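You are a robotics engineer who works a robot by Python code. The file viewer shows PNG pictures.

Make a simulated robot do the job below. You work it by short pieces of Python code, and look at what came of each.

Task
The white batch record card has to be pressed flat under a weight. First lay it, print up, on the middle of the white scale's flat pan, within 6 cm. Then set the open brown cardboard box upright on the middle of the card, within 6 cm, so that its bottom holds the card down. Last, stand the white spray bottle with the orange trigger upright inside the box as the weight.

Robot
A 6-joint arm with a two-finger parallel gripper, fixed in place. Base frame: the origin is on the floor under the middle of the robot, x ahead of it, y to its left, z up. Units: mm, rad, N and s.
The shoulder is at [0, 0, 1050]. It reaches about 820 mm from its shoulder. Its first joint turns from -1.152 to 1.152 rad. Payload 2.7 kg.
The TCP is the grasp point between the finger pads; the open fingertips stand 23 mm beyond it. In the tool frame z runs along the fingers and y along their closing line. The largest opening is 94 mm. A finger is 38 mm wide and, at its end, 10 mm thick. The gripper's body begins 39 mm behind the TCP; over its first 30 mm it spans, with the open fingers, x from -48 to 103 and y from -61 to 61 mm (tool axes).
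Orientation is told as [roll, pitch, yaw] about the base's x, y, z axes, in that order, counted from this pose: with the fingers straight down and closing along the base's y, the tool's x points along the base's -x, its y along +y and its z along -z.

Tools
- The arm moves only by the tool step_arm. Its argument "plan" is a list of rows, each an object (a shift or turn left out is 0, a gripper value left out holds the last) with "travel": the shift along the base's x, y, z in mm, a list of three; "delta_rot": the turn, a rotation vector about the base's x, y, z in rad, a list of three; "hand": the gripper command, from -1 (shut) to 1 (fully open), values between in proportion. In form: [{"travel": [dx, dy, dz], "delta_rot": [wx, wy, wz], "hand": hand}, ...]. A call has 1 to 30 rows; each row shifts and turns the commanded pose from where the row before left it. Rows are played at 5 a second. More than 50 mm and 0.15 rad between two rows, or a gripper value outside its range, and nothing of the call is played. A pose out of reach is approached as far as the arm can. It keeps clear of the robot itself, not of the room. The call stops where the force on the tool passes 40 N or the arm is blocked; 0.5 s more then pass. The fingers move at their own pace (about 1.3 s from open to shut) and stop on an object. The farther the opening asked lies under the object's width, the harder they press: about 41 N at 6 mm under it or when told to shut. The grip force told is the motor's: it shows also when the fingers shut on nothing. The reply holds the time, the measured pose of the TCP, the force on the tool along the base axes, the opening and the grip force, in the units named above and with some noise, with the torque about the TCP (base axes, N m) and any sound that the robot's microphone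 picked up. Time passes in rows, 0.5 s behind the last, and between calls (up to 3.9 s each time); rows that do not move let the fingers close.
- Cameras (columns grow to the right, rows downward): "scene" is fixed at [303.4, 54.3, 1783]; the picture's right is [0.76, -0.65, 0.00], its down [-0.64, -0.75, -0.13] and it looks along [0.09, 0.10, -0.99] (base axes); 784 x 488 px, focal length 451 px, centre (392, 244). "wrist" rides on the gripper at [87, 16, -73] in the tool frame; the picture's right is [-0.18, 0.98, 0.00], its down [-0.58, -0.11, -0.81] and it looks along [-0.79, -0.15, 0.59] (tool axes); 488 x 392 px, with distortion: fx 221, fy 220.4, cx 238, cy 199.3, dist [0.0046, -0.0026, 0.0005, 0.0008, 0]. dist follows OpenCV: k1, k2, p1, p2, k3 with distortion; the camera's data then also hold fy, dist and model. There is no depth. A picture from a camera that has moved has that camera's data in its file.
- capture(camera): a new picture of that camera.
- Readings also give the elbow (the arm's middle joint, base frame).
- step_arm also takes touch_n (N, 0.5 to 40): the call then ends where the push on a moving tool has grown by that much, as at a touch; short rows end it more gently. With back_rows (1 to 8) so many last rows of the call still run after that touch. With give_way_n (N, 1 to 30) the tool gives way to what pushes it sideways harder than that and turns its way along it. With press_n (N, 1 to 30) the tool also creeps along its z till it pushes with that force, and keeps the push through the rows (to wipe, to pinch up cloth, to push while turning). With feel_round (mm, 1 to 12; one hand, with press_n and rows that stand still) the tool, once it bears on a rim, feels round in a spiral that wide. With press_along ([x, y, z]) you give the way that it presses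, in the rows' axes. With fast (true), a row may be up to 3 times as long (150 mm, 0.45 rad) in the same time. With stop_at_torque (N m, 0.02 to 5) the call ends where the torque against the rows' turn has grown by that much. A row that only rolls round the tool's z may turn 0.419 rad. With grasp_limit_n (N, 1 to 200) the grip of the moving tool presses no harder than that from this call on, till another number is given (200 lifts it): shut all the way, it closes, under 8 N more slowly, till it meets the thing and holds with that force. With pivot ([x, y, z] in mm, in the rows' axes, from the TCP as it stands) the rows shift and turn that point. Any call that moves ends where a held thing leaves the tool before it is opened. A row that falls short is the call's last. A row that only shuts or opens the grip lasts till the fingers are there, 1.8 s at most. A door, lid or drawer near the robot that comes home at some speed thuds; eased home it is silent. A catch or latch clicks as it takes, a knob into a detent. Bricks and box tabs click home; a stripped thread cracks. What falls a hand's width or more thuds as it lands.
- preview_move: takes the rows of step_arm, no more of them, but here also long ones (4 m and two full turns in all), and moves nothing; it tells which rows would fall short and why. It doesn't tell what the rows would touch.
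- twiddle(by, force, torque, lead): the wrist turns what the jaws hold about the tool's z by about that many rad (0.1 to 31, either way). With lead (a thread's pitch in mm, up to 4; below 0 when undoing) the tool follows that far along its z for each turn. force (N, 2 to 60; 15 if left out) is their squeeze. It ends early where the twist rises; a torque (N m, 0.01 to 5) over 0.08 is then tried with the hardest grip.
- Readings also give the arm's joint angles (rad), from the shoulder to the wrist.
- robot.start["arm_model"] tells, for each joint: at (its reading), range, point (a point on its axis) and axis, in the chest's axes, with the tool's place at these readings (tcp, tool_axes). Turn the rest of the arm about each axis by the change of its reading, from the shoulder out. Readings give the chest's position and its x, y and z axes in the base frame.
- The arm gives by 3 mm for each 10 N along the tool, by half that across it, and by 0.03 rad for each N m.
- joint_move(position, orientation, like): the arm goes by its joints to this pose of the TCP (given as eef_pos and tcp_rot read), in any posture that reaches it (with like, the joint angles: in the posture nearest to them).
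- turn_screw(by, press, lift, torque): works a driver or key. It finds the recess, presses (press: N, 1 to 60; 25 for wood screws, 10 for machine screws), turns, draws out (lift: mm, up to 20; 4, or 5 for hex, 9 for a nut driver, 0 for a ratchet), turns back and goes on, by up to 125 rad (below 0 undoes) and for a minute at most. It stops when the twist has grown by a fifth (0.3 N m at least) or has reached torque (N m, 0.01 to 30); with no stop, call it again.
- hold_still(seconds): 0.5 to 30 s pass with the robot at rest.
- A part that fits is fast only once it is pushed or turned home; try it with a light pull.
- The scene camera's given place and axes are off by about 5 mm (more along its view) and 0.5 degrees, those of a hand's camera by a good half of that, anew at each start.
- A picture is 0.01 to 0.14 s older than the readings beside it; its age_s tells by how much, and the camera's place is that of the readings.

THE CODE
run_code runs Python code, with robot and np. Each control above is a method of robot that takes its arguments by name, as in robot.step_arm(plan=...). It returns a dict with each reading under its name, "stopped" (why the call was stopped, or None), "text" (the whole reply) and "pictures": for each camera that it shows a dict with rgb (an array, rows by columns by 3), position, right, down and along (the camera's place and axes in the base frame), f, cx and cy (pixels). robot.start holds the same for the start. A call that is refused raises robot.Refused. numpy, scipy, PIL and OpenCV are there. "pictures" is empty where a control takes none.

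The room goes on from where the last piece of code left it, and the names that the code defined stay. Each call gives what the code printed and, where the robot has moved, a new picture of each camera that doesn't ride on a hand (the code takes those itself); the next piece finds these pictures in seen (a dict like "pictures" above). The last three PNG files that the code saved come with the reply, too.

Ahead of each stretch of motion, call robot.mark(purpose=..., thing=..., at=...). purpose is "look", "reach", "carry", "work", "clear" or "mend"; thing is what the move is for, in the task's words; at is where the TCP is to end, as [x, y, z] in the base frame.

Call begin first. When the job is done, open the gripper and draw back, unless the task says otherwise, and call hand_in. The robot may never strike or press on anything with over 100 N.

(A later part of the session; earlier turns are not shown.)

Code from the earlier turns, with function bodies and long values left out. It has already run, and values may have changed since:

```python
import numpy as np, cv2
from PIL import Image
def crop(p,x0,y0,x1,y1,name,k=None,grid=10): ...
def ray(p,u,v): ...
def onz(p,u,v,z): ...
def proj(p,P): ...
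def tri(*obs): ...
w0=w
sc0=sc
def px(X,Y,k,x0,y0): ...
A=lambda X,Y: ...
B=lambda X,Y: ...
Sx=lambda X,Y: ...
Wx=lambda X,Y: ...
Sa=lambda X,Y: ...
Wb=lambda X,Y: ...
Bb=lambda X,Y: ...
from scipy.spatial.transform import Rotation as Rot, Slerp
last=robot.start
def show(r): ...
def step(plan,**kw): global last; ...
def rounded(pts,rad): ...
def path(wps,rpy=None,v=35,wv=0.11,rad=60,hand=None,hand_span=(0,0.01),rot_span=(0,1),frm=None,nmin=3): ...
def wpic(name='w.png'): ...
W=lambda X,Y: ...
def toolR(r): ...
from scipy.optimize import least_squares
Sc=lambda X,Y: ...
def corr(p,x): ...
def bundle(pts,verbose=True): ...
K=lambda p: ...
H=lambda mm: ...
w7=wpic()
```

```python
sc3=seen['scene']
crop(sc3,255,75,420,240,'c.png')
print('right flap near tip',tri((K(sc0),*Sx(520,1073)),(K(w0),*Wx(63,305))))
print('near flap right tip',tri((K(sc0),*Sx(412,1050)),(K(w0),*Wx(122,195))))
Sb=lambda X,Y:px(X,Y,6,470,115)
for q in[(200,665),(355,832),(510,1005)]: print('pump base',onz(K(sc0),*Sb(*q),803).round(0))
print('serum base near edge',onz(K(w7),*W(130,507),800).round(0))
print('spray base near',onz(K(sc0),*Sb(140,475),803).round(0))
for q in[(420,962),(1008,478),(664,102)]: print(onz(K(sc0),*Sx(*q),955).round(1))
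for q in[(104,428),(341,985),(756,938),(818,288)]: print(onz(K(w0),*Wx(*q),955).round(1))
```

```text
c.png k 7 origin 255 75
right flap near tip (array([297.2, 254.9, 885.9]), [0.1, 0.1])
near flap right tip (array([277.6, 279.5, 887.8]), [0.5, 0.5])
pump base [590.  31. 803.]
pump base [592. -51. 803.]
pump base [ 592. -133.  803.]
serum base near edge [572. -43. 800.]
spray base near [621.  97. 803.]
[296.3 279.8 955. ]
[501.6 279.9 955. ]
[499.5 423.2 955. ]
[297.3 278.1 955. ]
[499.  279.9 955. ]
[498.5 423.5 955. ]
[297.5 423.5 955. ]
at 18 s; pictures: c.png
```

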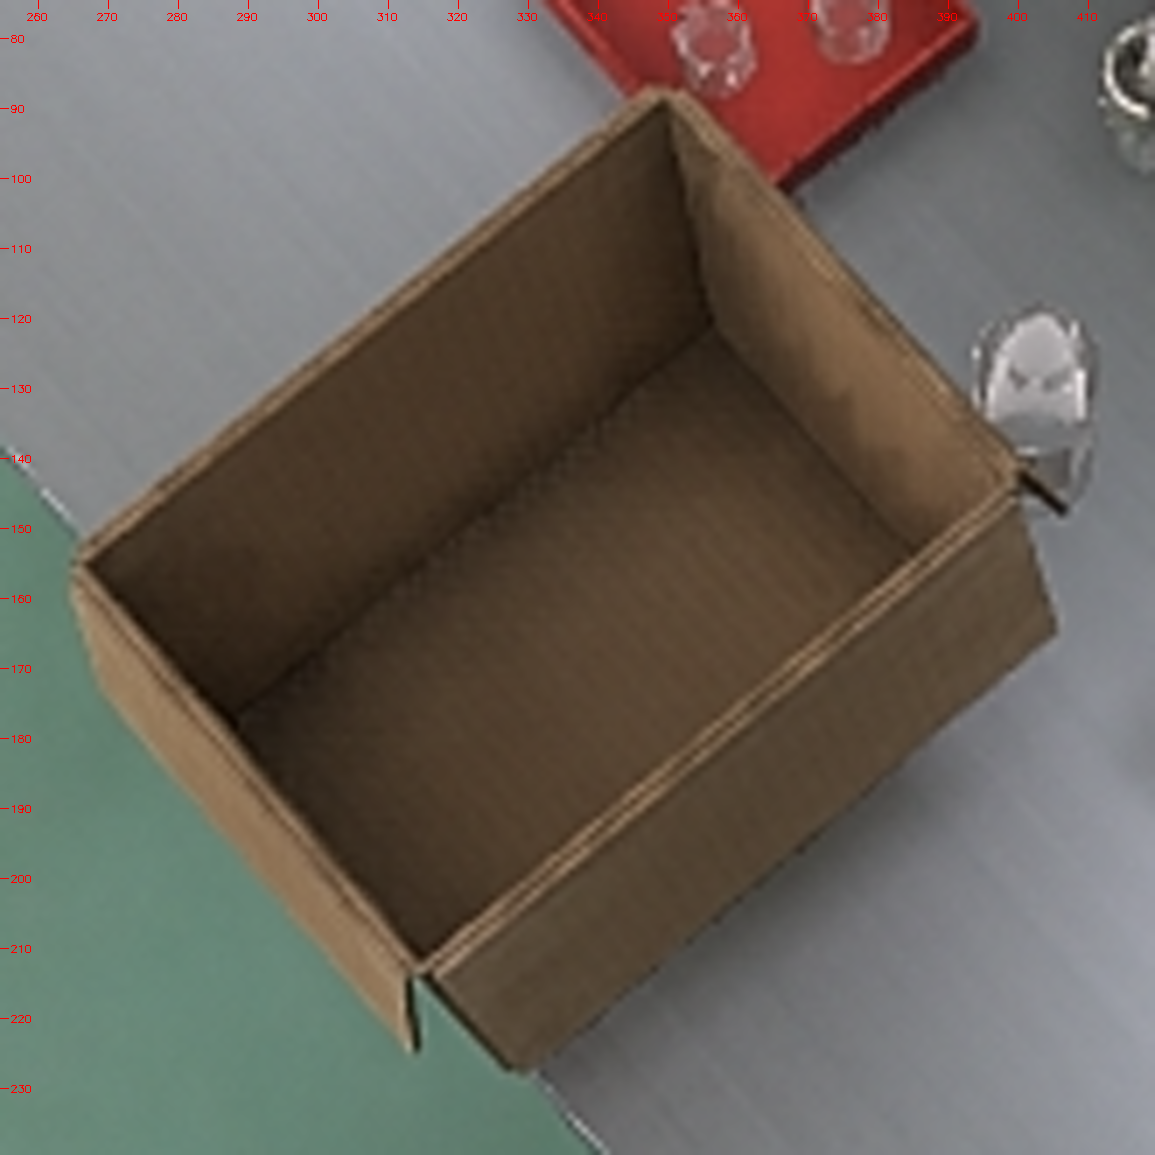

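```python
robot.mark(purpose='clear',thing='white batch record card',at=[438,-50,843])
step([{'hand':H(86)}])
robot.mark(purpose='reach',thing='open brown cardboard box',at=[398.5,271.5,943])
rows=path([[438,-50,895],[405,130,1022],[398.5,268,1022],[398.5,271,992]],rpy=[0,0,0],v=42,rad=45,hand=H(56),hand_span=(0.2,0.6))
print(len(rows))
step(rows)
w9=wpic()
```

```text
{'stopped': None, 'time': 19.2, 'eef_pos': [438.1, -49.8, 842.2], 'tcp_rot': [-0.002, -0.001, 0.001], 'ft_force': [-0.6, -0.4, 0.1], 'ft_torque': [0.0, 0.02, 0.02], 'opening': 85.6, 'finger_force': 0.0, 'joint angles': [0.0, 0.749, 0.0, 1.813, -0.003, 0.578, 0.002]}
  > mean force: [0.04, -0.26, -0.09]
  > joints allow a turn about the tool's z of: [2.967, -2.967]
14
{'stopped': None, 'time': 22.4, 'eef_pos': [397.8, 273.1, 991.4], 'tcp_rot': [0.002, 0.001, -0.001], 'ft_force': [0.9, -0.9, 0.2], 'ft_torque': [0.05, -0.05, -0.01], 'opening': 55.7, 'finger_force': 0.1, 'joint angles': [-0.7, 0.555, 0.0, 1.567, 0.005, 1.018, 0.698]}
  > joints allow a turn about the tool's z of: [2.269, -3.665]
at 22 s; pictures: scene, w.png
```

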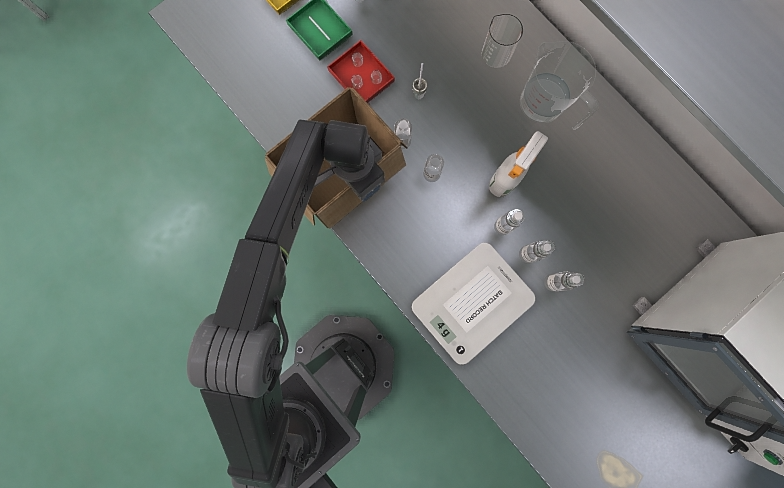

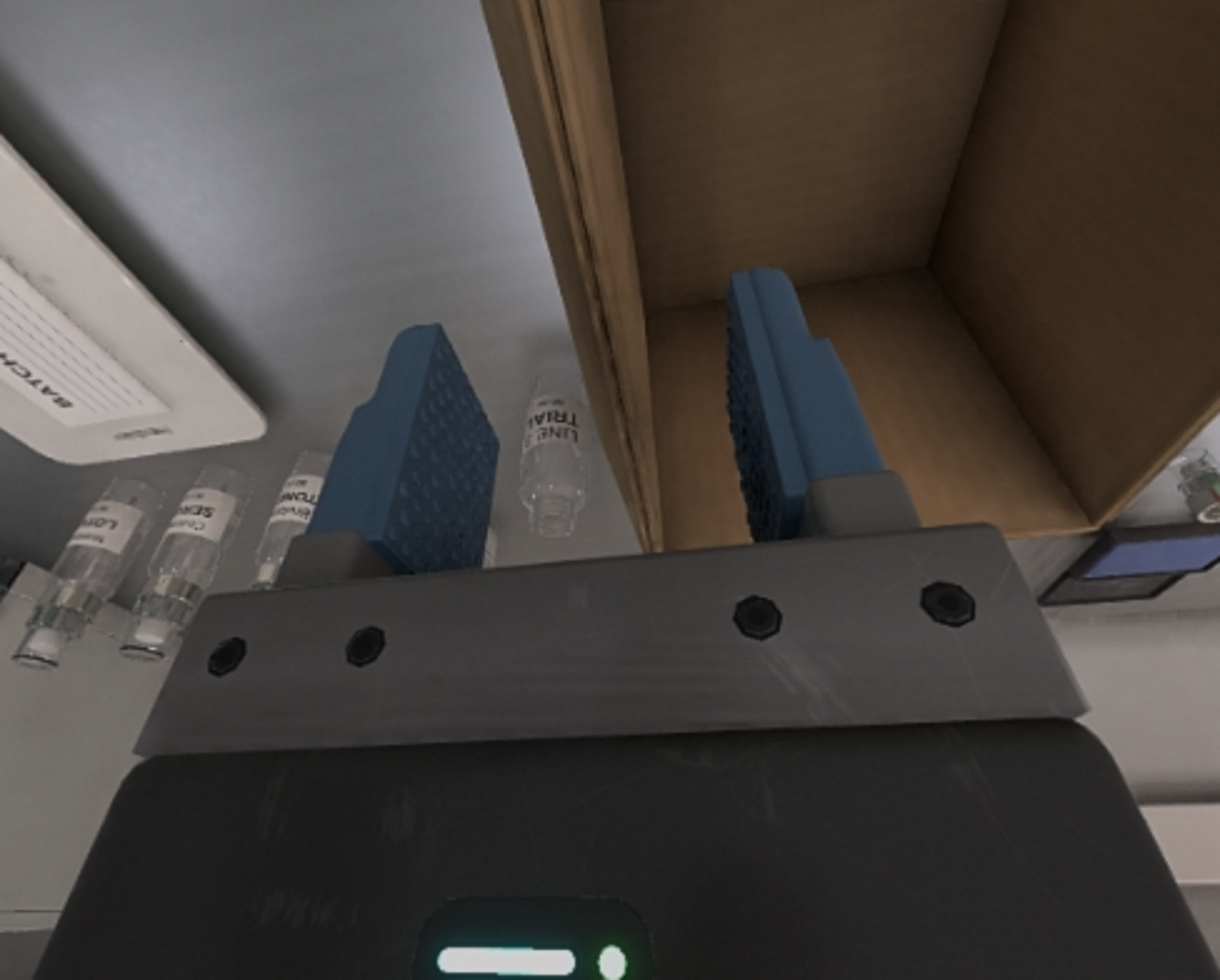

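```python
sc4=seen['scene']
def overlay(p,segs,name,k=2.5):
    im=np.ascontiguousarray(cv2.resize(p['rgb'],None,fx=k,fy=k,interpolation=cv2.INTER_CUBIC))
    q=K(p)
    for a,b,c in segs:
        for t in np.linspace(0,1,25):
            P=np.array(a)*(1-t)+np.array(b)*t
            if (P-q['position'])@q['along']>10:
                cv2.circle(im,tuple(int(v) for v in (proj(q,P)+.5)*k),2,c,-1)
    Image.fromarray(im).save(name)
overlay(w9,[([320,279.5,955],[500,279.5,955],(0,255,0)),([320,254,886],[500,254,886],(255,0,0)),([500,279.5,955],[500,423.5,955],(0,255,0)),([400,423.5,955],[500,423.5,955],(0,255,0)),([320,279.5,804],[500,279.5,804],(0,255,255)),([500,423.5,804],[500,279.5,804],(0,255,255))],'b.png')
crop(sc4,400,230,550,375,'a.png')
print('pump top',tri((K(sc0),*Sb(460,792)),(K(w9),*W(143,648))))
```

```text
a.png k 8 origin 400 230
pump top (array([585.9, -48.4, 935.4]), [0.3, 0.3])
at 22 s; pictures: b.png, a.png
```

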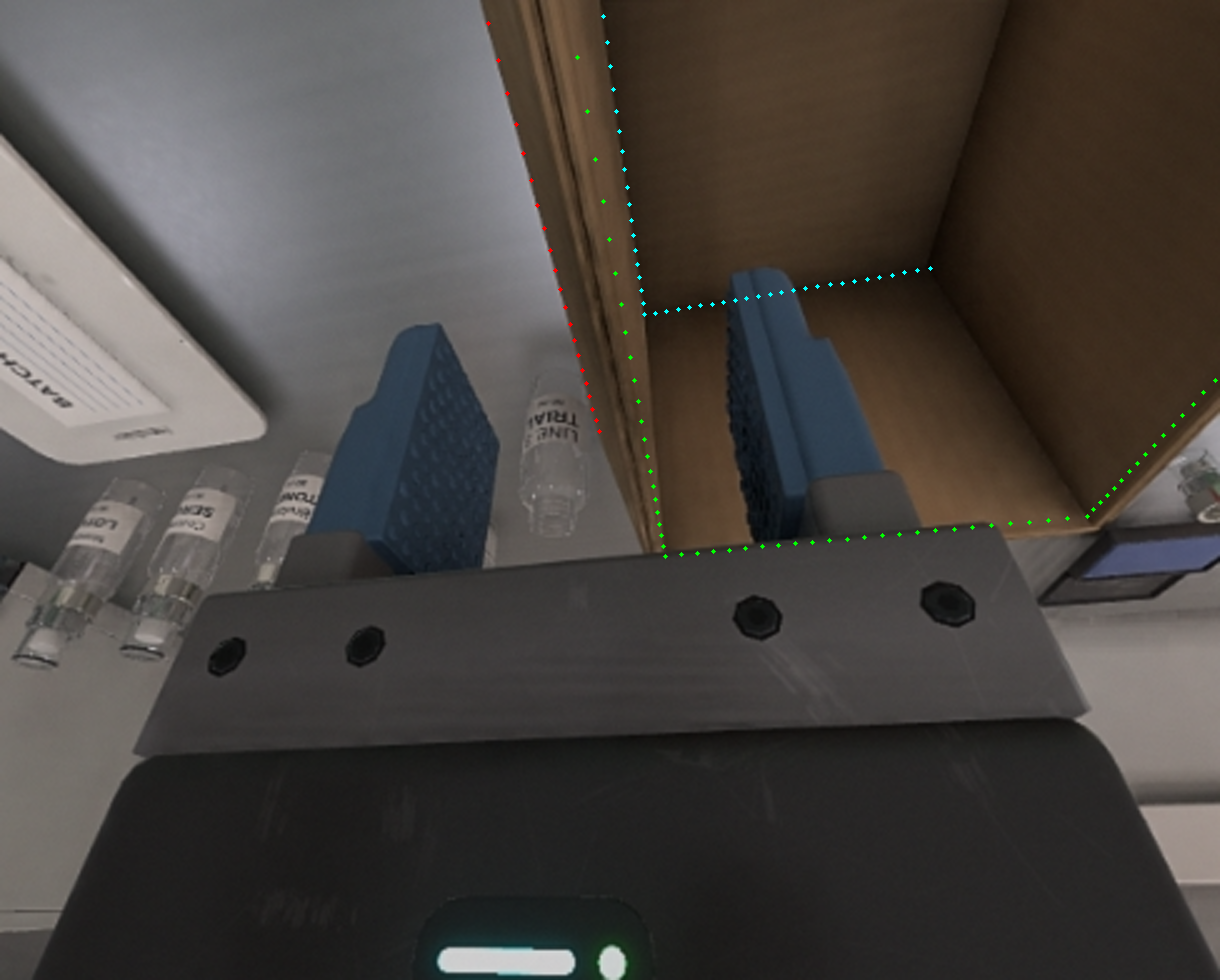

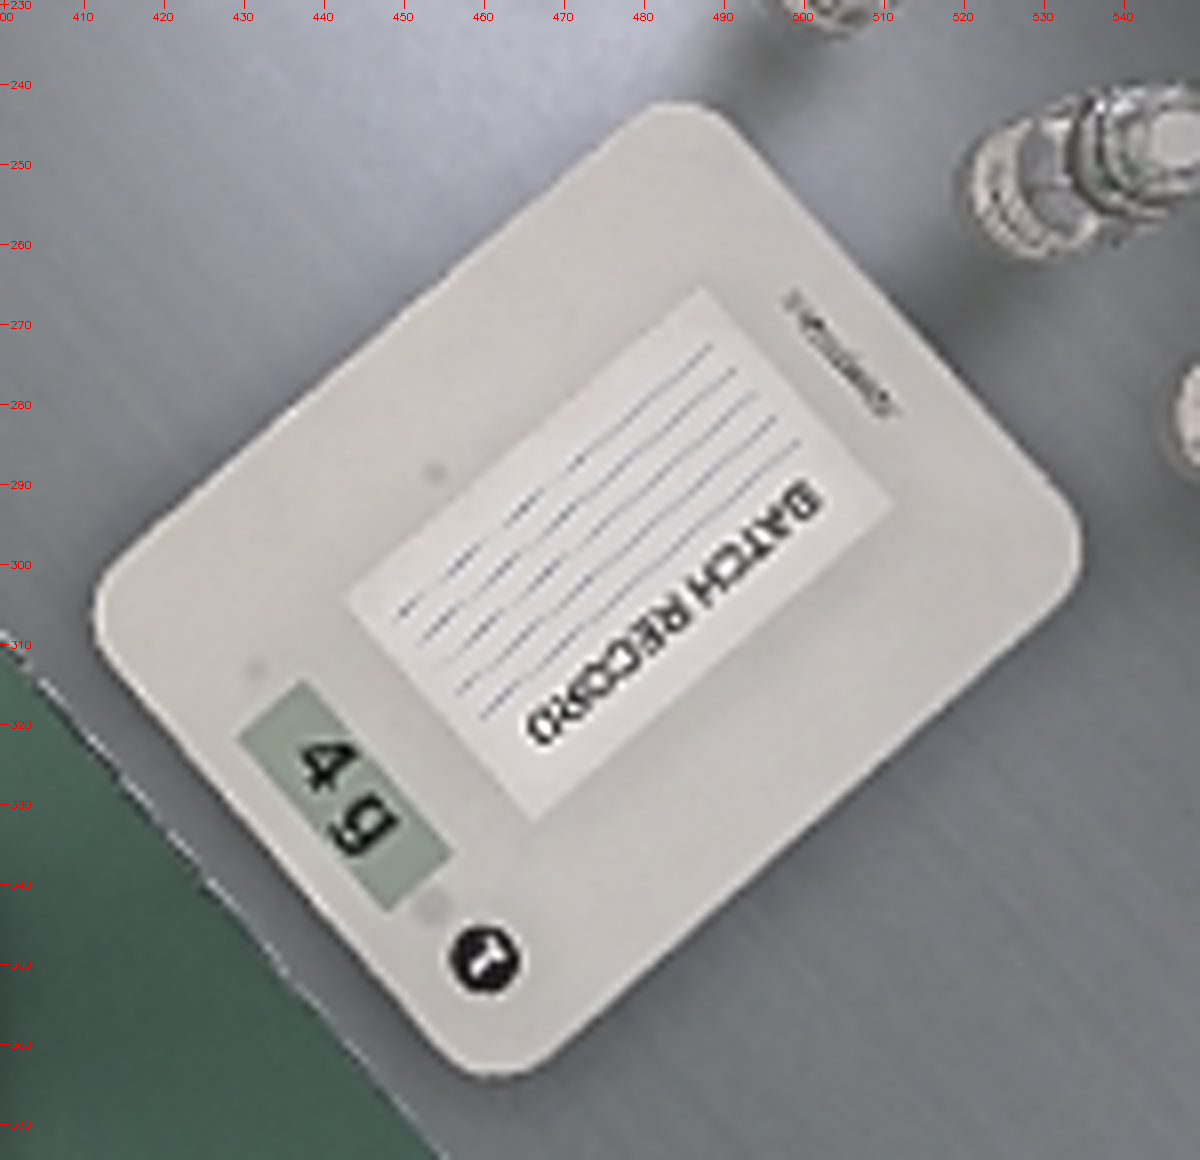

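```python
card=np.array([onz(K(sc4),*Sa(*q),819.5) for q in[(343,600),(535,822),(897,505),(702,286)]]);print(card.round(1),card.mean(0))
step(path([[398.8,271.8,942]],v=18,hand=H(36),hand_span=(0,0.8)))
step([{'hand':-1},{},{}],grasp_limit_n=20)
w10=wpic()
```

```text
[[375.3 -11.7 819.5]
 [375.6 -87.2 819.5]
 [502.7 -87.5 819.5]
 [502.4 -11.2 819.5]] [438.9986634 -49.4095236 819.5      ]
{'stopped': None, 'time': 24.0, 'eef_pos': [398.4, 271.0, 941.9], 'tcp_rot': [0.001, 0.003, -0.002], 'ft_force': [0.3, 0.4, 0.1], 'ft_torque': [0.01, 0.01, -0.01], 'opening': 35.4, 'finger_force': 0.1, 'joint angles': [-0.695, 0.635, 0.0, 1.609, 0.005, 0.899, 0.695]}
  > joints allow a turn about the tool's z of: [2.269, -3.665]
{'stopped': None, 'time': 25.6, 'eef_pos': [398.3, 270.9, 942.0], 'tcp_rot': [-0.002, 0.002, -0.003], 'ft_force': [0.0, -0.5, -0.3], 'ft_torque': [-0.11, -0.04, 0.01], 'opening': 16.9, 'finger_force': 18.7, 'joint angles': [-0.696, 0.635, 0.0, 1.609, 0.002, 0.902, 0.698]}
  > mean force: [-0.01, -0.28, 0.12]
  > joints allow a turn about the tool's z of: [2.269, -3.665]
at 26 s; pictures: scene, w.png
```

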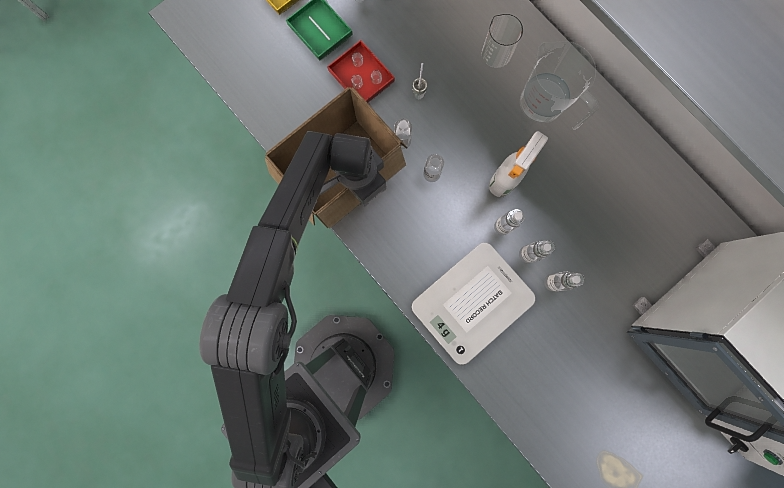

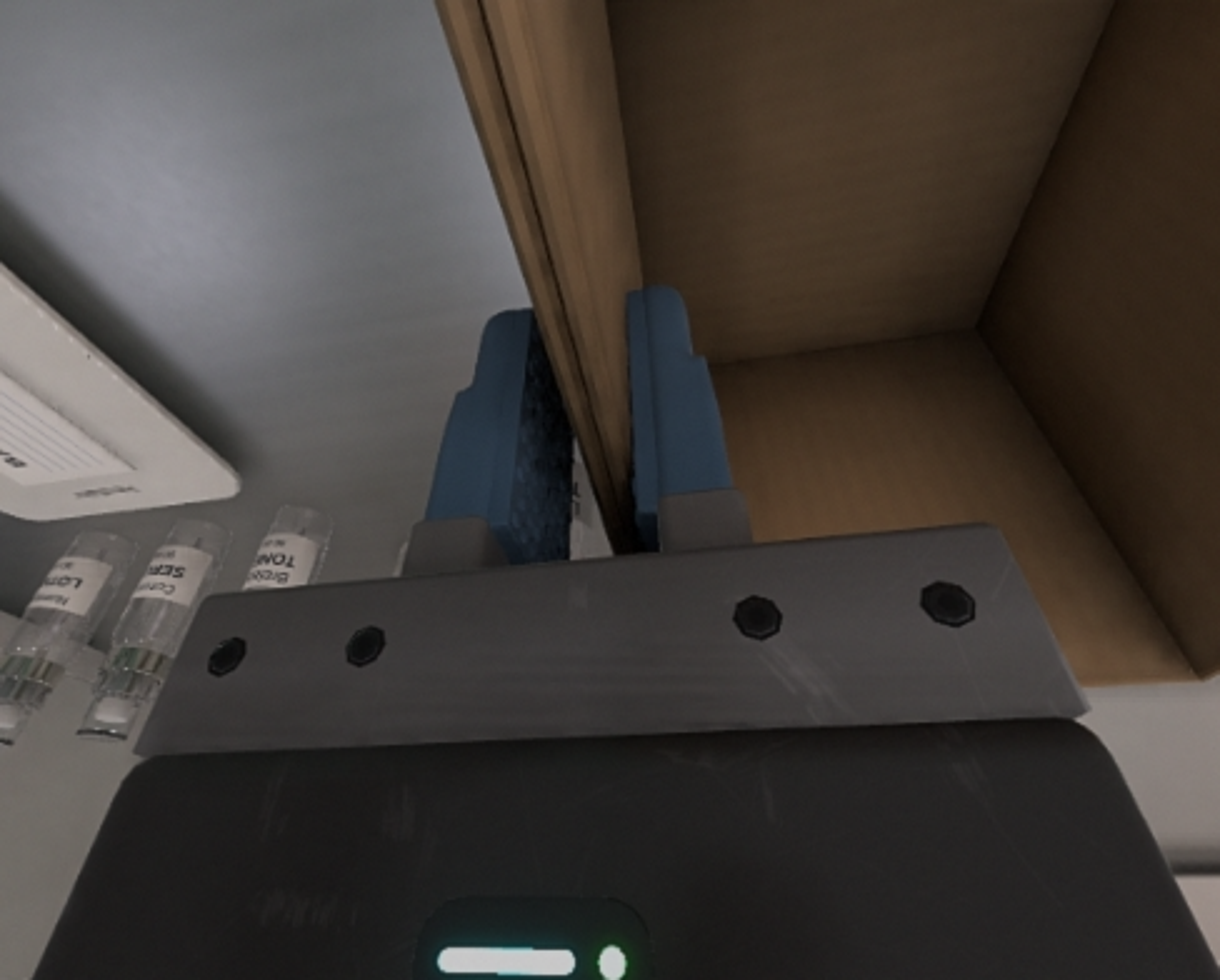

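```python
robot.mark(purpose='carry',thing='open brown cardboard box',at=[360.5,-49.5,962])
step(path([[398,271,965],[388,266,1000]],v=20,rad=15))
w11=wpic()
rows=path([[335,130,1008],[358,-49.5,1004],[360.5,-49.5,972]],rpy=[0,0,-np.pi/2],v=28,wv=0.125,rad=90,rot_span=(0.02,0.85))
obs=[(550,222,21),(555,330,24),(590,31,21),(590,-50,21),(590,-133,21),(640,100,45)]
p=np.array(last['eef_pos']);yaw=0
for r in rows:
    p=p+r['travel'];yaw+=r['delta_rot'][2]
    M=Rot.from_euler('z',yaw).as_matrix()[:2,:2];c=p[:2]+M@[0,80.6]
    print(p.round(0),round(yaw,2),c.round(0),round(min(np.linalg.norm(np.maximum(np.abs(M.T@(np.array(o[:2])-c))-[127,98],0))-o[2] for o in obs)))
print(robot.preview_move(plan=rows)['text'])
```

```text
{'stopped': None, 'time': 27.3, 'eef_pos': [387.6, 264.5, 1000.5], 'tcp_rot': [0.0, 0.004, -0.003], 'ft_force': [0.6, -0.3, -0.9], 'ft_torque': [-0.06, 0.01, -0.01], 'opening': 16.9, 'finger_force': 18.1, 'joint angles': [-0.7, 0.511, 0.0, 1.609, 0.003, 1.025, 0.702]}
  > joints allow a turn about the tool's z of: [2.269, -3.665]
[ 386.  261. 1001.] 0.0 [386. 342.] 18
[ 382.  251. 1001.] -0.04 [386. 332.] 18
[ 376.  234. 1002.] -0.14 [387. 314.] 13
[ 368.  214. 1003.] -0.26 [388. 292.] 0
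[ 360.  194. 1004.] -0.38 [389. 268.] -4
[ 353.  173. 1005.] -0.49 [391. 244.] 2
[ 348.  152. 1006.] -0.61 [394. 218.] -21
[ 344.  130. 1007.] -0.73 [398. 190.] 6
[ 342.  109. 1007.] -0.85 [403. 162.] 31
[ 342.   87. 1007.] -0.97 [408. 133.] 36
[ 343.   65. 1007.] -1.08 [415. 103.] 9
[ 346.   43. 1006.] -1.2 [421.  72.] 23
[ 349.   22. 1006.] -1.32 [427.  42.] 16
[ 352.    0. 1005.] -1.44 [432.  11.] 30
[ 354.  -21. 1005.] -1.56 [435. -20.] 34
[ 357.  -43. 1002.] -1.57 [438. -43.] 33
[359. -50. 986.] -1.57 [440. -49.] 31
[360. -50. 976.] -1.57 [441. -49.] 30
[360. -50. 972.] -1.57 [441. -49.] 30
every row is in reach
at 27 s; pictures: scene, w.png
```

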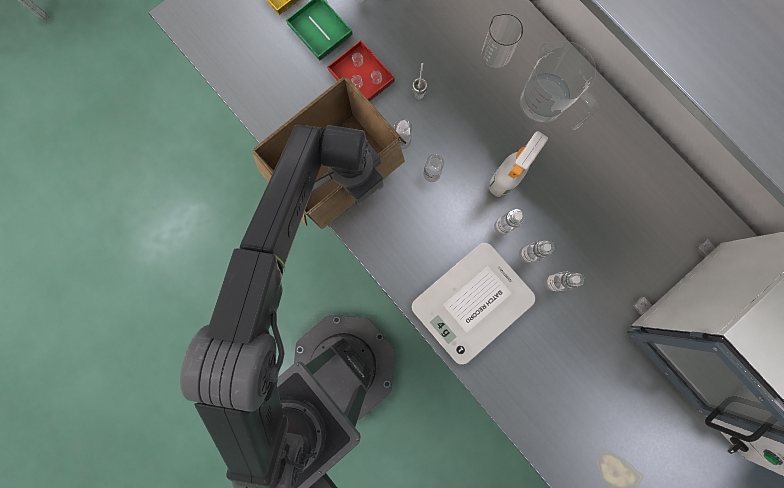

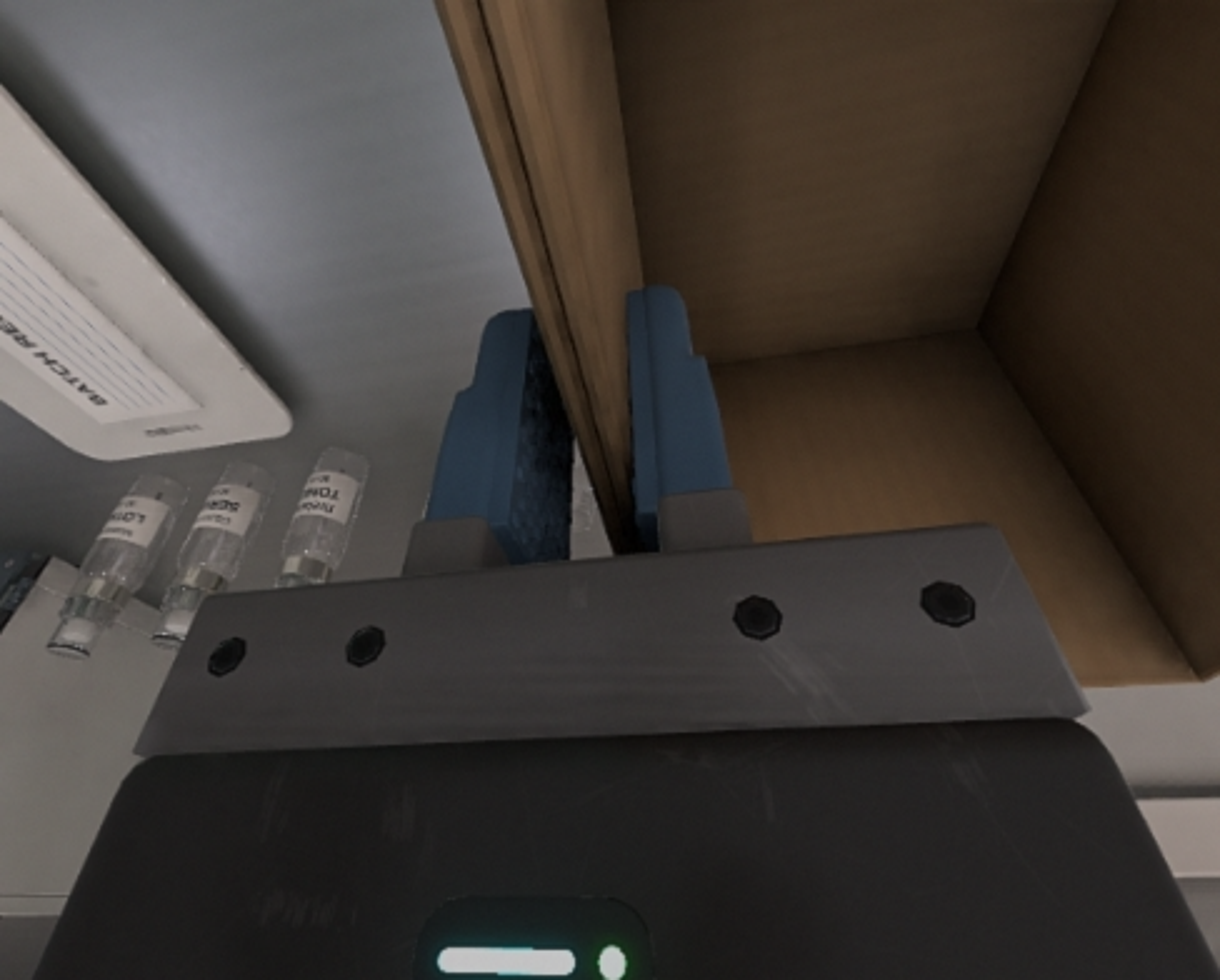

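```python
rows=path([[295,165,1030],[358,-49.5,1008],[360.5,-49.5,972]],rpy=[0,0,-np.pi/2],v=29,wv=0.125,rad=90,rot_span=(0.08,0.86))
p=np.array(last['eef_pos']);yaw=0;cl=[]
for r in rows:
    p=p+r['travel'];yaw+=r['delta_rot'][2]
    M=Rot.from_euler('z',yaw).as_matrix()[:2,:2];c=p[:2]+M@[0,80.6]
    cl.append([round(min(np.linalg.norm(np.maximum(np.abs(M.T@(np.array(o[:2])-c))-hd,0))-o[2] for o in obs)) for hd in([127,98],[105,76])])
print(cl)
if np.min(cl,0)[0]>8 and np.min(cl,0)[1]>30 and 'every row' in robot.preview_move(plan=rows)['text']:
    step(rows); w12=wpic()
```

```text
[[19, 41], [26, 48], [37, 59], [38, 60], [31, 55], [29, 60], [36, 58], [13, 44], [32, 55], [56, 78], [50, 78], [26, 57], [37, 60], [27, 53], [37, 59], [38, 60], [33, 55], [31, 53], [30, 52], [30, 52]]
{'stopped': None, 'time': 31.7, 'eef_pos': [361.1, -48.2, 972.7], 'tcp_rot': [0.001, 0.0, -1.572], 'ft_force': [0.6, 0.5, -0.9], 'ft_torque': [0.0, 0.08, -0.01], 'opening': 16.9, 'finger_force': 18.6, 'joint angles': [0.0, 0.279, 0.0, 2.075, 0.0, 0.787, 1.571]}
  > joints allow a turn about the tool's z of: [1.396, -4.538]
at 32 s; pictures: scene, w.png
```

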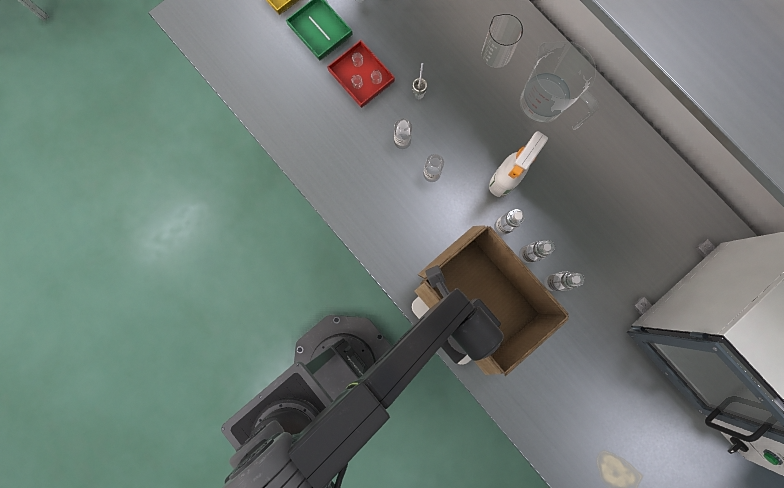

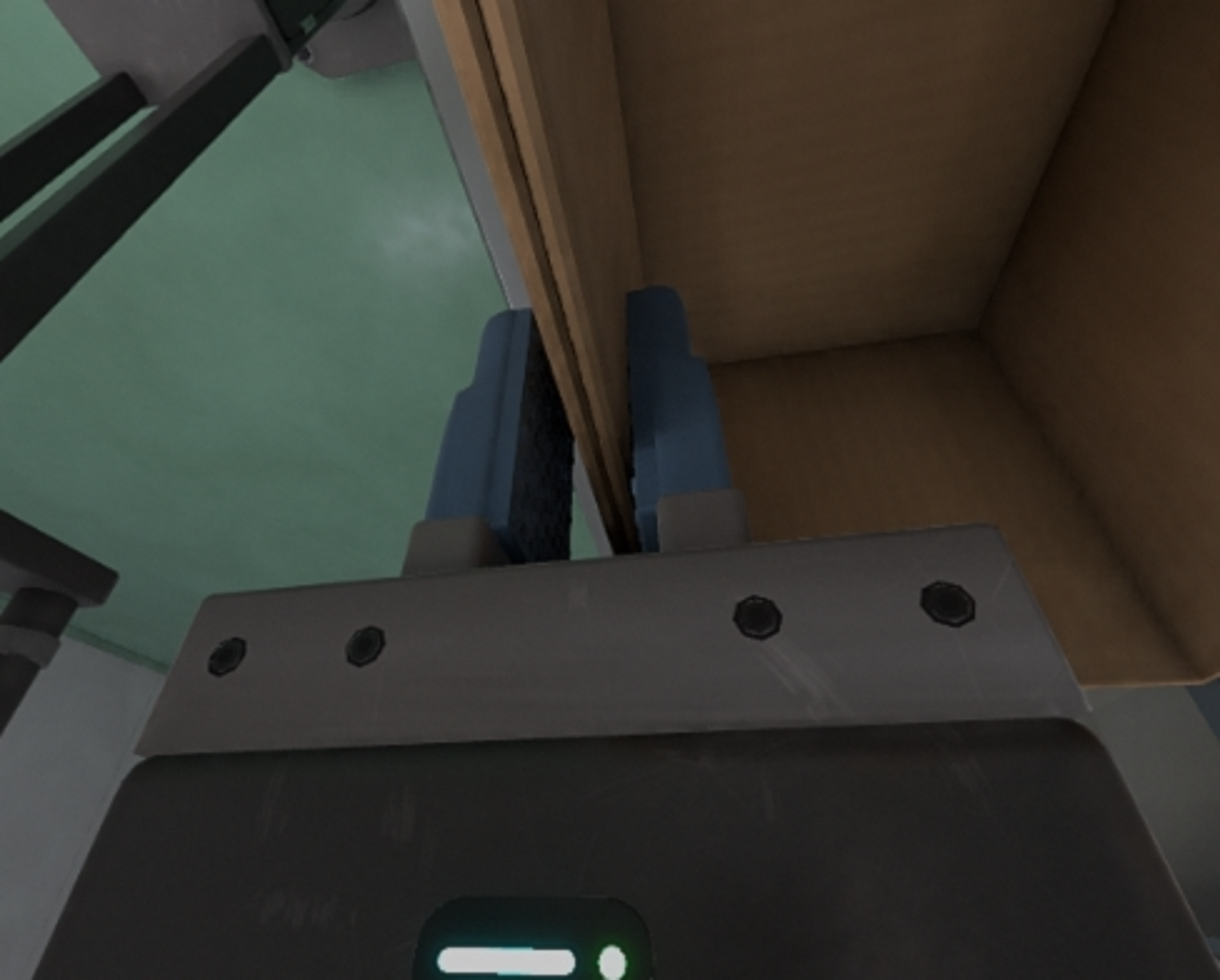

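```python
step([{'travel':[-0.5,-0.5,-3.5]},{'travel':[0,0,-3]}]+[{'travel':[0,0,-1.5]}]*7,touch_n=2.5)
sc5=robot.capture(camera='scene')['pictures']['scene']
crop(sc5,478,122,558,204,'a.png')
for z in(980,1000,1020,1040):
    P=np.array([onz(K(sc0),*Sb(*q),z) for q in[(312,300),(437,122),(283,272),(345,310),(265,355),(335,228)]]);print(z,P[:,:2].round(0).tolist(),np.arctan2(*(P[1]-P[0])[1::-1]))
Wc=lambda X,Y:px(X,Y,12,150,160)
print([onz(K(w0),*Wc(*q),802).round(0) for q in[(255,315),(310,305),(380,325),(450,378),(495,435)]])
```

```text
{'stopped': "stopped in row 7: the force on the tool changed by as much as was asked; the commanded pose now lies on the row's line, as far along as the tool got", 'time': 33.5, 'eef_pos': [361.8, -50.1, 962.0], 'tcp_rot': [0.001, 0.0, -1.572], 'ft_force': [0.0, -0.4, 0.7], 'ft_torque': [0.0, 0.08, 0.0], 'opening': 16.9, 'finger_force': 17.9, 'joint angles': [0.003, 0.3, 0.0, 2.087, 0.0, 0.754, 1.567]}
  > joints allow a turn about the tool's z of: [1.396, -4.538]
  > stopped in row 7: the force on the tool changed by as much as was asked; the commanded pose now lies on the row's line, as far along as the tool got
a.png k 14 origin 478 122
980 [[639.0, 96.0], [706.0, 113.0], [638.0, 108.0], [645.0, 87.0], [617.0, 93.0], [660.0, 108.0]] 0.24377726251639195
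1000 [[631.0, 95.0], [696.0, 111.0], [630.0, 107.0], [636.0, 87.0], [609.0, 92.0], [651.0, 107.0]] 0.243777262516392
1020 [[622.0, 94.0], [686.0, 110.0], [621.0, 106.0], [627.0, 86.0], [601.0, 91.0], [642.0, 106.0]] 0.2437772625163918
1040 [[614.0, 93.0], [676.0, 108.0], [613.0, 104.0], [619.0, 85.0], [593.0, 90.0], [633.0, 104.0]] 0.24377726251639206
[array([623.,  95., 802.]), array([622., 109., 802.]), array([632., 122., 802.]), array([654., 130., 802.]), array([677., 133., 802.])]
at 34 s; pictures: scene, a.png
```

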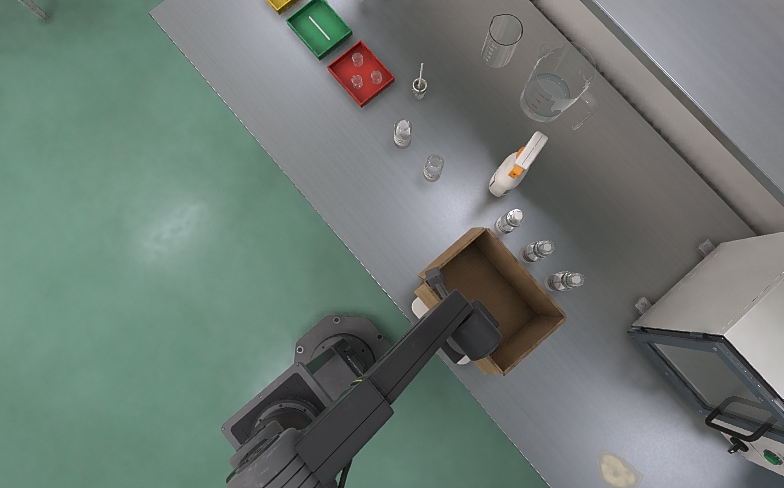

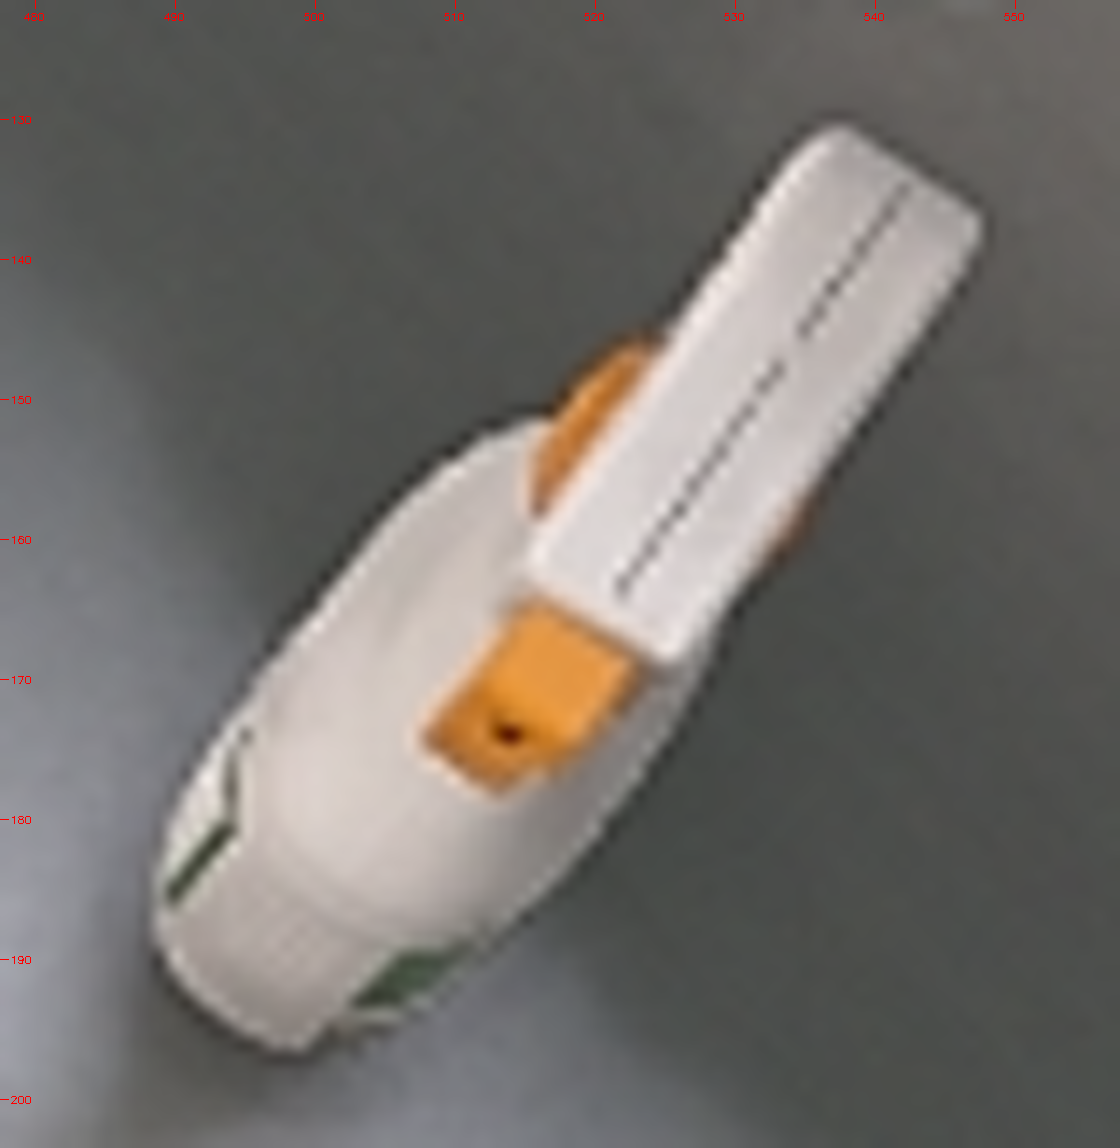

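```python
g=path([[362,-50,1040],[520,60,1105],[612,93,1088],[662,105,995]],rpy=[0,-0.4,0.243],v=40,wv=0.14,rad=45,rot_span=(0.14,0.75))
print(robot.preview_move(plan=g)['text'])
robot.mark(purpose='clear',thing='open brown cardboard box',at=[362,-50,962])
step([{'hand':H(42)}])
robot.mark(purpose='reach',thing='white spray bottle with the orange trigger',at=[660,104,997])
rows=path([[362,-50,1050],[520,60,1108],[612,93,1088]],rpy=[0,-0.4,0.243],v=40,wv=0.145,rad=40,rot_span=(0.15,1.0),hand=H(62),hand_span=(0.3,0.8))
t=robot.preview_move(plan=rows)['text'];print(len(rows),t)
if 'every row' in t:
    step(rows);w13=wpic()
```

```text
every row is in reach
{'stopped': None, 'time': 34.5, 'eef_pos': [361.8, -50.1, 962.0], 'tcp_rot': [0.001, 0.0, -1.572], 'ft_force': [-0.8, -0.3, 0.0], 'ft_torque': [-0.02, -0.01, 0.0], 'opening': 41.9, 'finger_force': 0.0, 'joint angles': [0.003, 0.3, 0.0, 2.087, 0.0, 0.754, 1.567]}
  > mean force: [0.19, 0.07, 0.08]
  > joints allow a turn about the tool's z of: [1.396, -4.538]
18 every row is in reach
{'stopped': None, 'time': 38.6, 'eef_pos': [611.4, 92.7, 1088.2], 'tcp_rot': [0.001, -0.4, 0.247], 'ft_force': [-0.2, 0.6, -0.1], 'ft_torque': [0.0, 0.0, -0.06], 'opening': 62.3, 'finger_force': 0.2, 'joint angles': [-0.229, 0.71, 0.0, 1.037, 0.009, 0.997, -0.023]}
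  > joints allow a turn about the tool's z of: [2.967, -2.967]
at 39 s; pictures: scene, w.png
```

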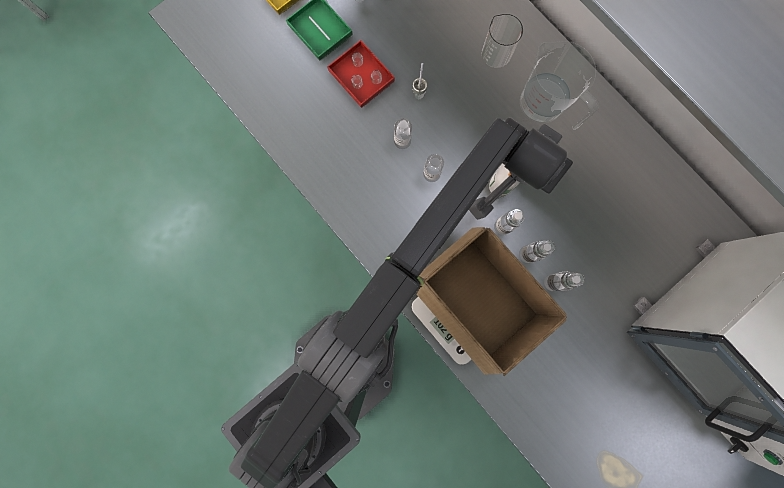

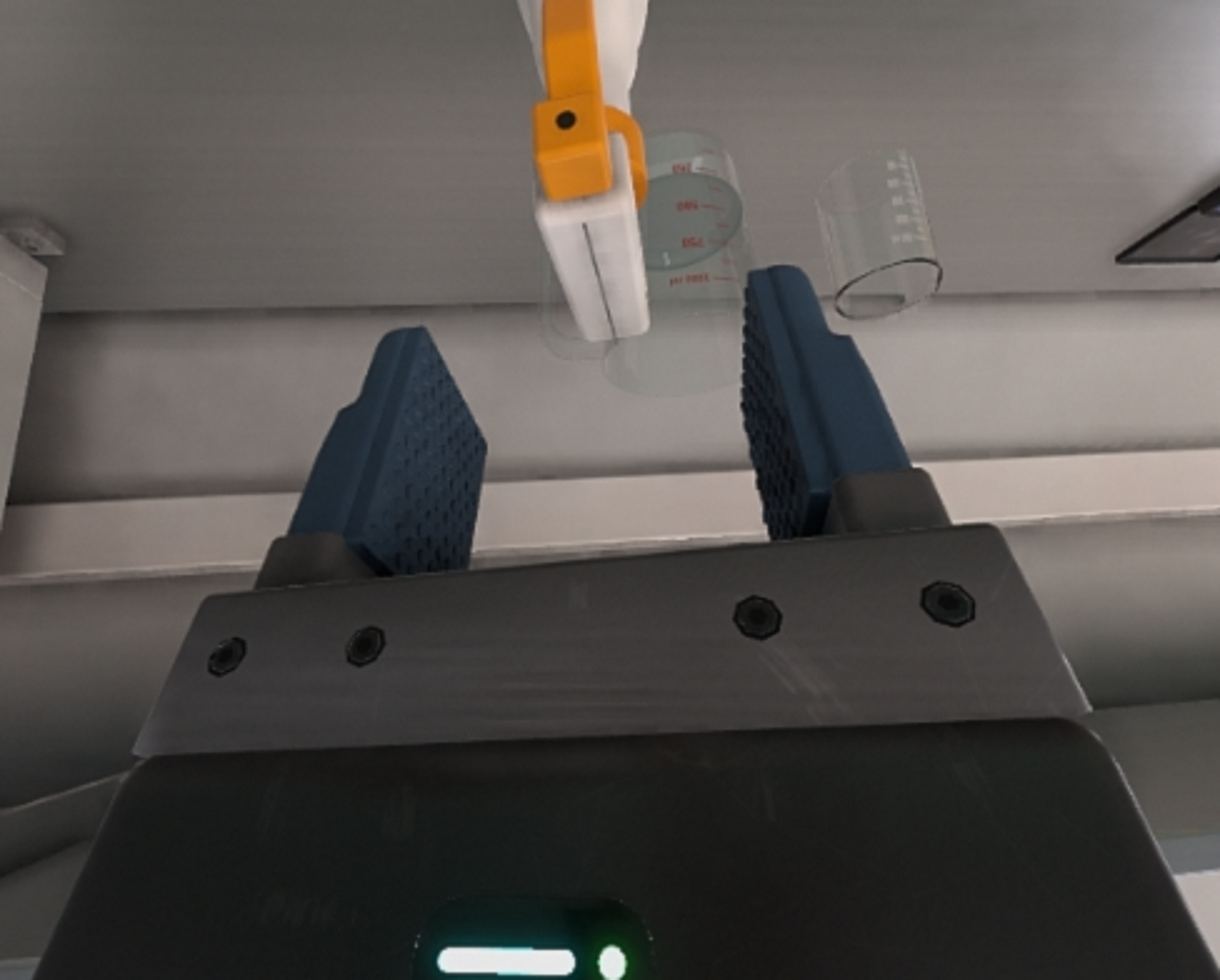

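```python
sc6=seen['scene']
Sd=lambda X,Y:px(X,Y,14,478,122)
print('nozzle hole',tri((K(sc5),*Sd(508,733)),(K(w13),*W(566,120))))
print('seam front',tri((K(sc5),*Sd(616,595)),(K(w13),*W(584,223))))
print('seam back',tri((K(sc5),*Sd(907,183)),(K(w13),*W(616,339))))
crop(w13,195,0,280,145,'b.png')
crop(sc6,405,220,575,385,'a.png')
```

```text
nozzle hole (array([ 604.4,   91. , 1010.8]), [0.1, 0.1])
seam front (array([ 621.5,   94.9, 1022.8]), [0.3, 0.3])
seam back (array([ 687.8,  110.8, 1016.6]), [0.2, 0.2])
b.png k 8 origin 195 0
a.png k 7 origin 405 220
at 39 s; pictures: b.png, a.png
```

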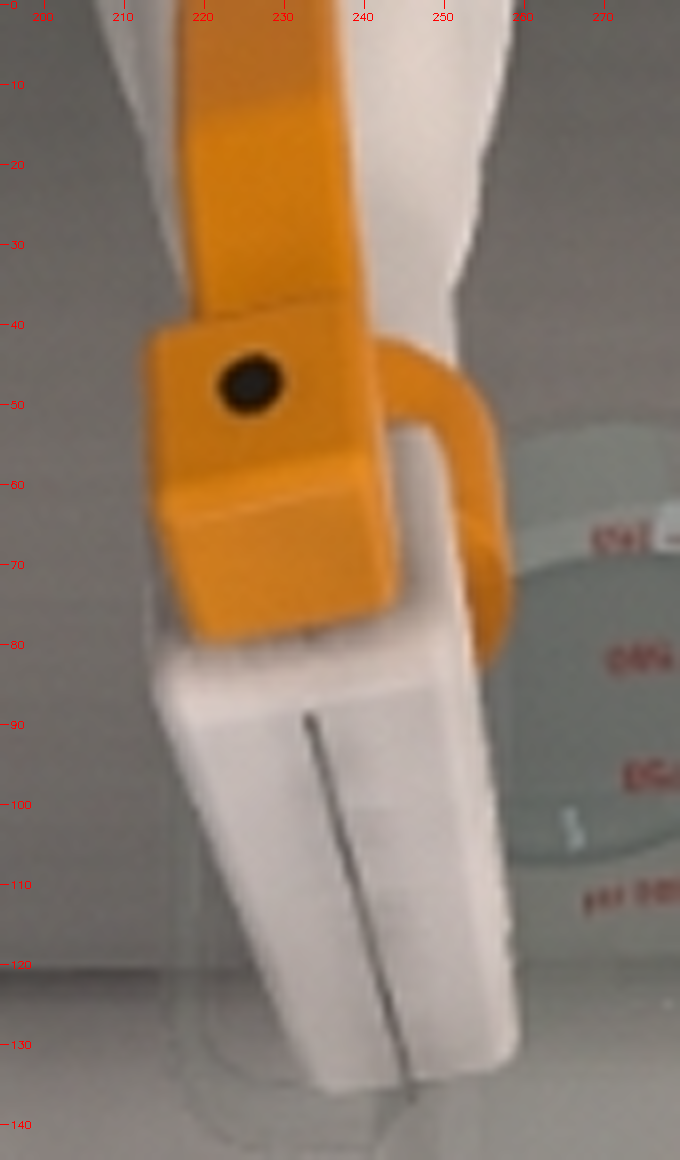

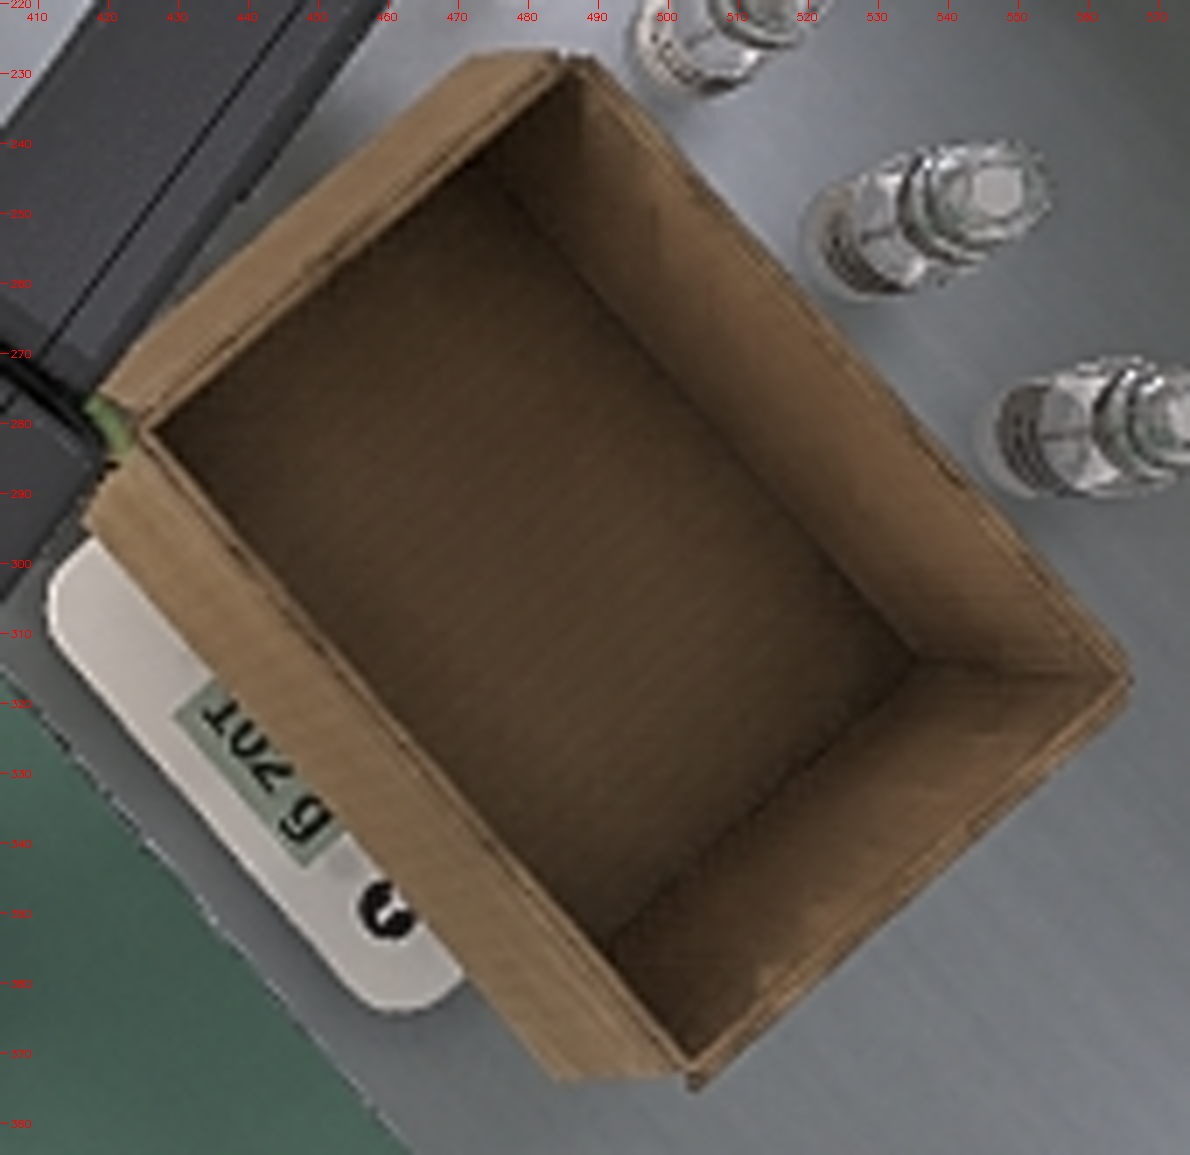

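```python
Se=lambda X,Y:px(X,Y,7,405,220)
Bx=np.array([onz(K(sc6),*Se(*q),974.5) for q in[(152,431),(690,1057),(1108,678),(572,77)]]);print(Bx.round(1),Bx.mean(0))
Wd=lambda X,Y:px(X,Y,8,195,0)
e=np.array([np.cos(.235),np.sin(.235),0]);n=np.array([-e[1],e[0],0]);P0=np.array([621.5,94.9,0])
def onpl(p,uv,off):
    o,d=ray(K(p),*uv);return (o+d*((P0+n*off-o)@n)/(d@n)).round(1)
o,d=ray(K(w13),*Wd(425,425));print('head front bottom',o+d*((P0-2*e-o)@e)/(d@e))
def circ(c,r,z): 
    t=np.linspace(0,2*np.pi,400);return np.c_[c[0]+r*np.cos(t),c[1]+r*np.sin(t),np.full(400,z)]
def res(x):
    s_,r,z0,z1=x;c=P0+e*s_;out=[]
    for p,z,qs in[(w13,z0,[Wd(385,338),Wd(440,355),Wd(480,388)]),(w13,z1,[Wd(513,600),Wd(497,658),Wd(470,520)]),(sc5,z0,[Sd(535,505),Sd(533,465)]),(sc5,z1,[Sd(620,350),Sd(660,335)])]:
        q=K(p);U=np.array([proj(q,X) for X in circ(c,r,z)])
        out+=[np.linalg.norm(U-u,axis=1).min() for u in qs]
    return out
so=least_squares(res,[40,16.5,972,990],diff_step=1e-4);print(so.x,so.fun.round(2),P0+e*so.x[0])
```

```text
[[ 368.6   48.6  974.5]
 [ 368.7 -153.9  974.5]
 [ 510.4 -153.1  974.5]
 [ 510.3   47.2  974.5]] [439.49945823 -52.79732152 974.5       ]
head front bottom [ 616.94269561  105.34499524 1000.53736612]
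[ 40.9907147   17.04073817 959.82830246 978.16143816] [0.43 0.22 0.65 0.06 0.11 0.01 0.47 0.1  0.11 0.27] [661.3640579  104.44440039   0.        ]
at 39 s; pictures: none, as the robot has not moved
```

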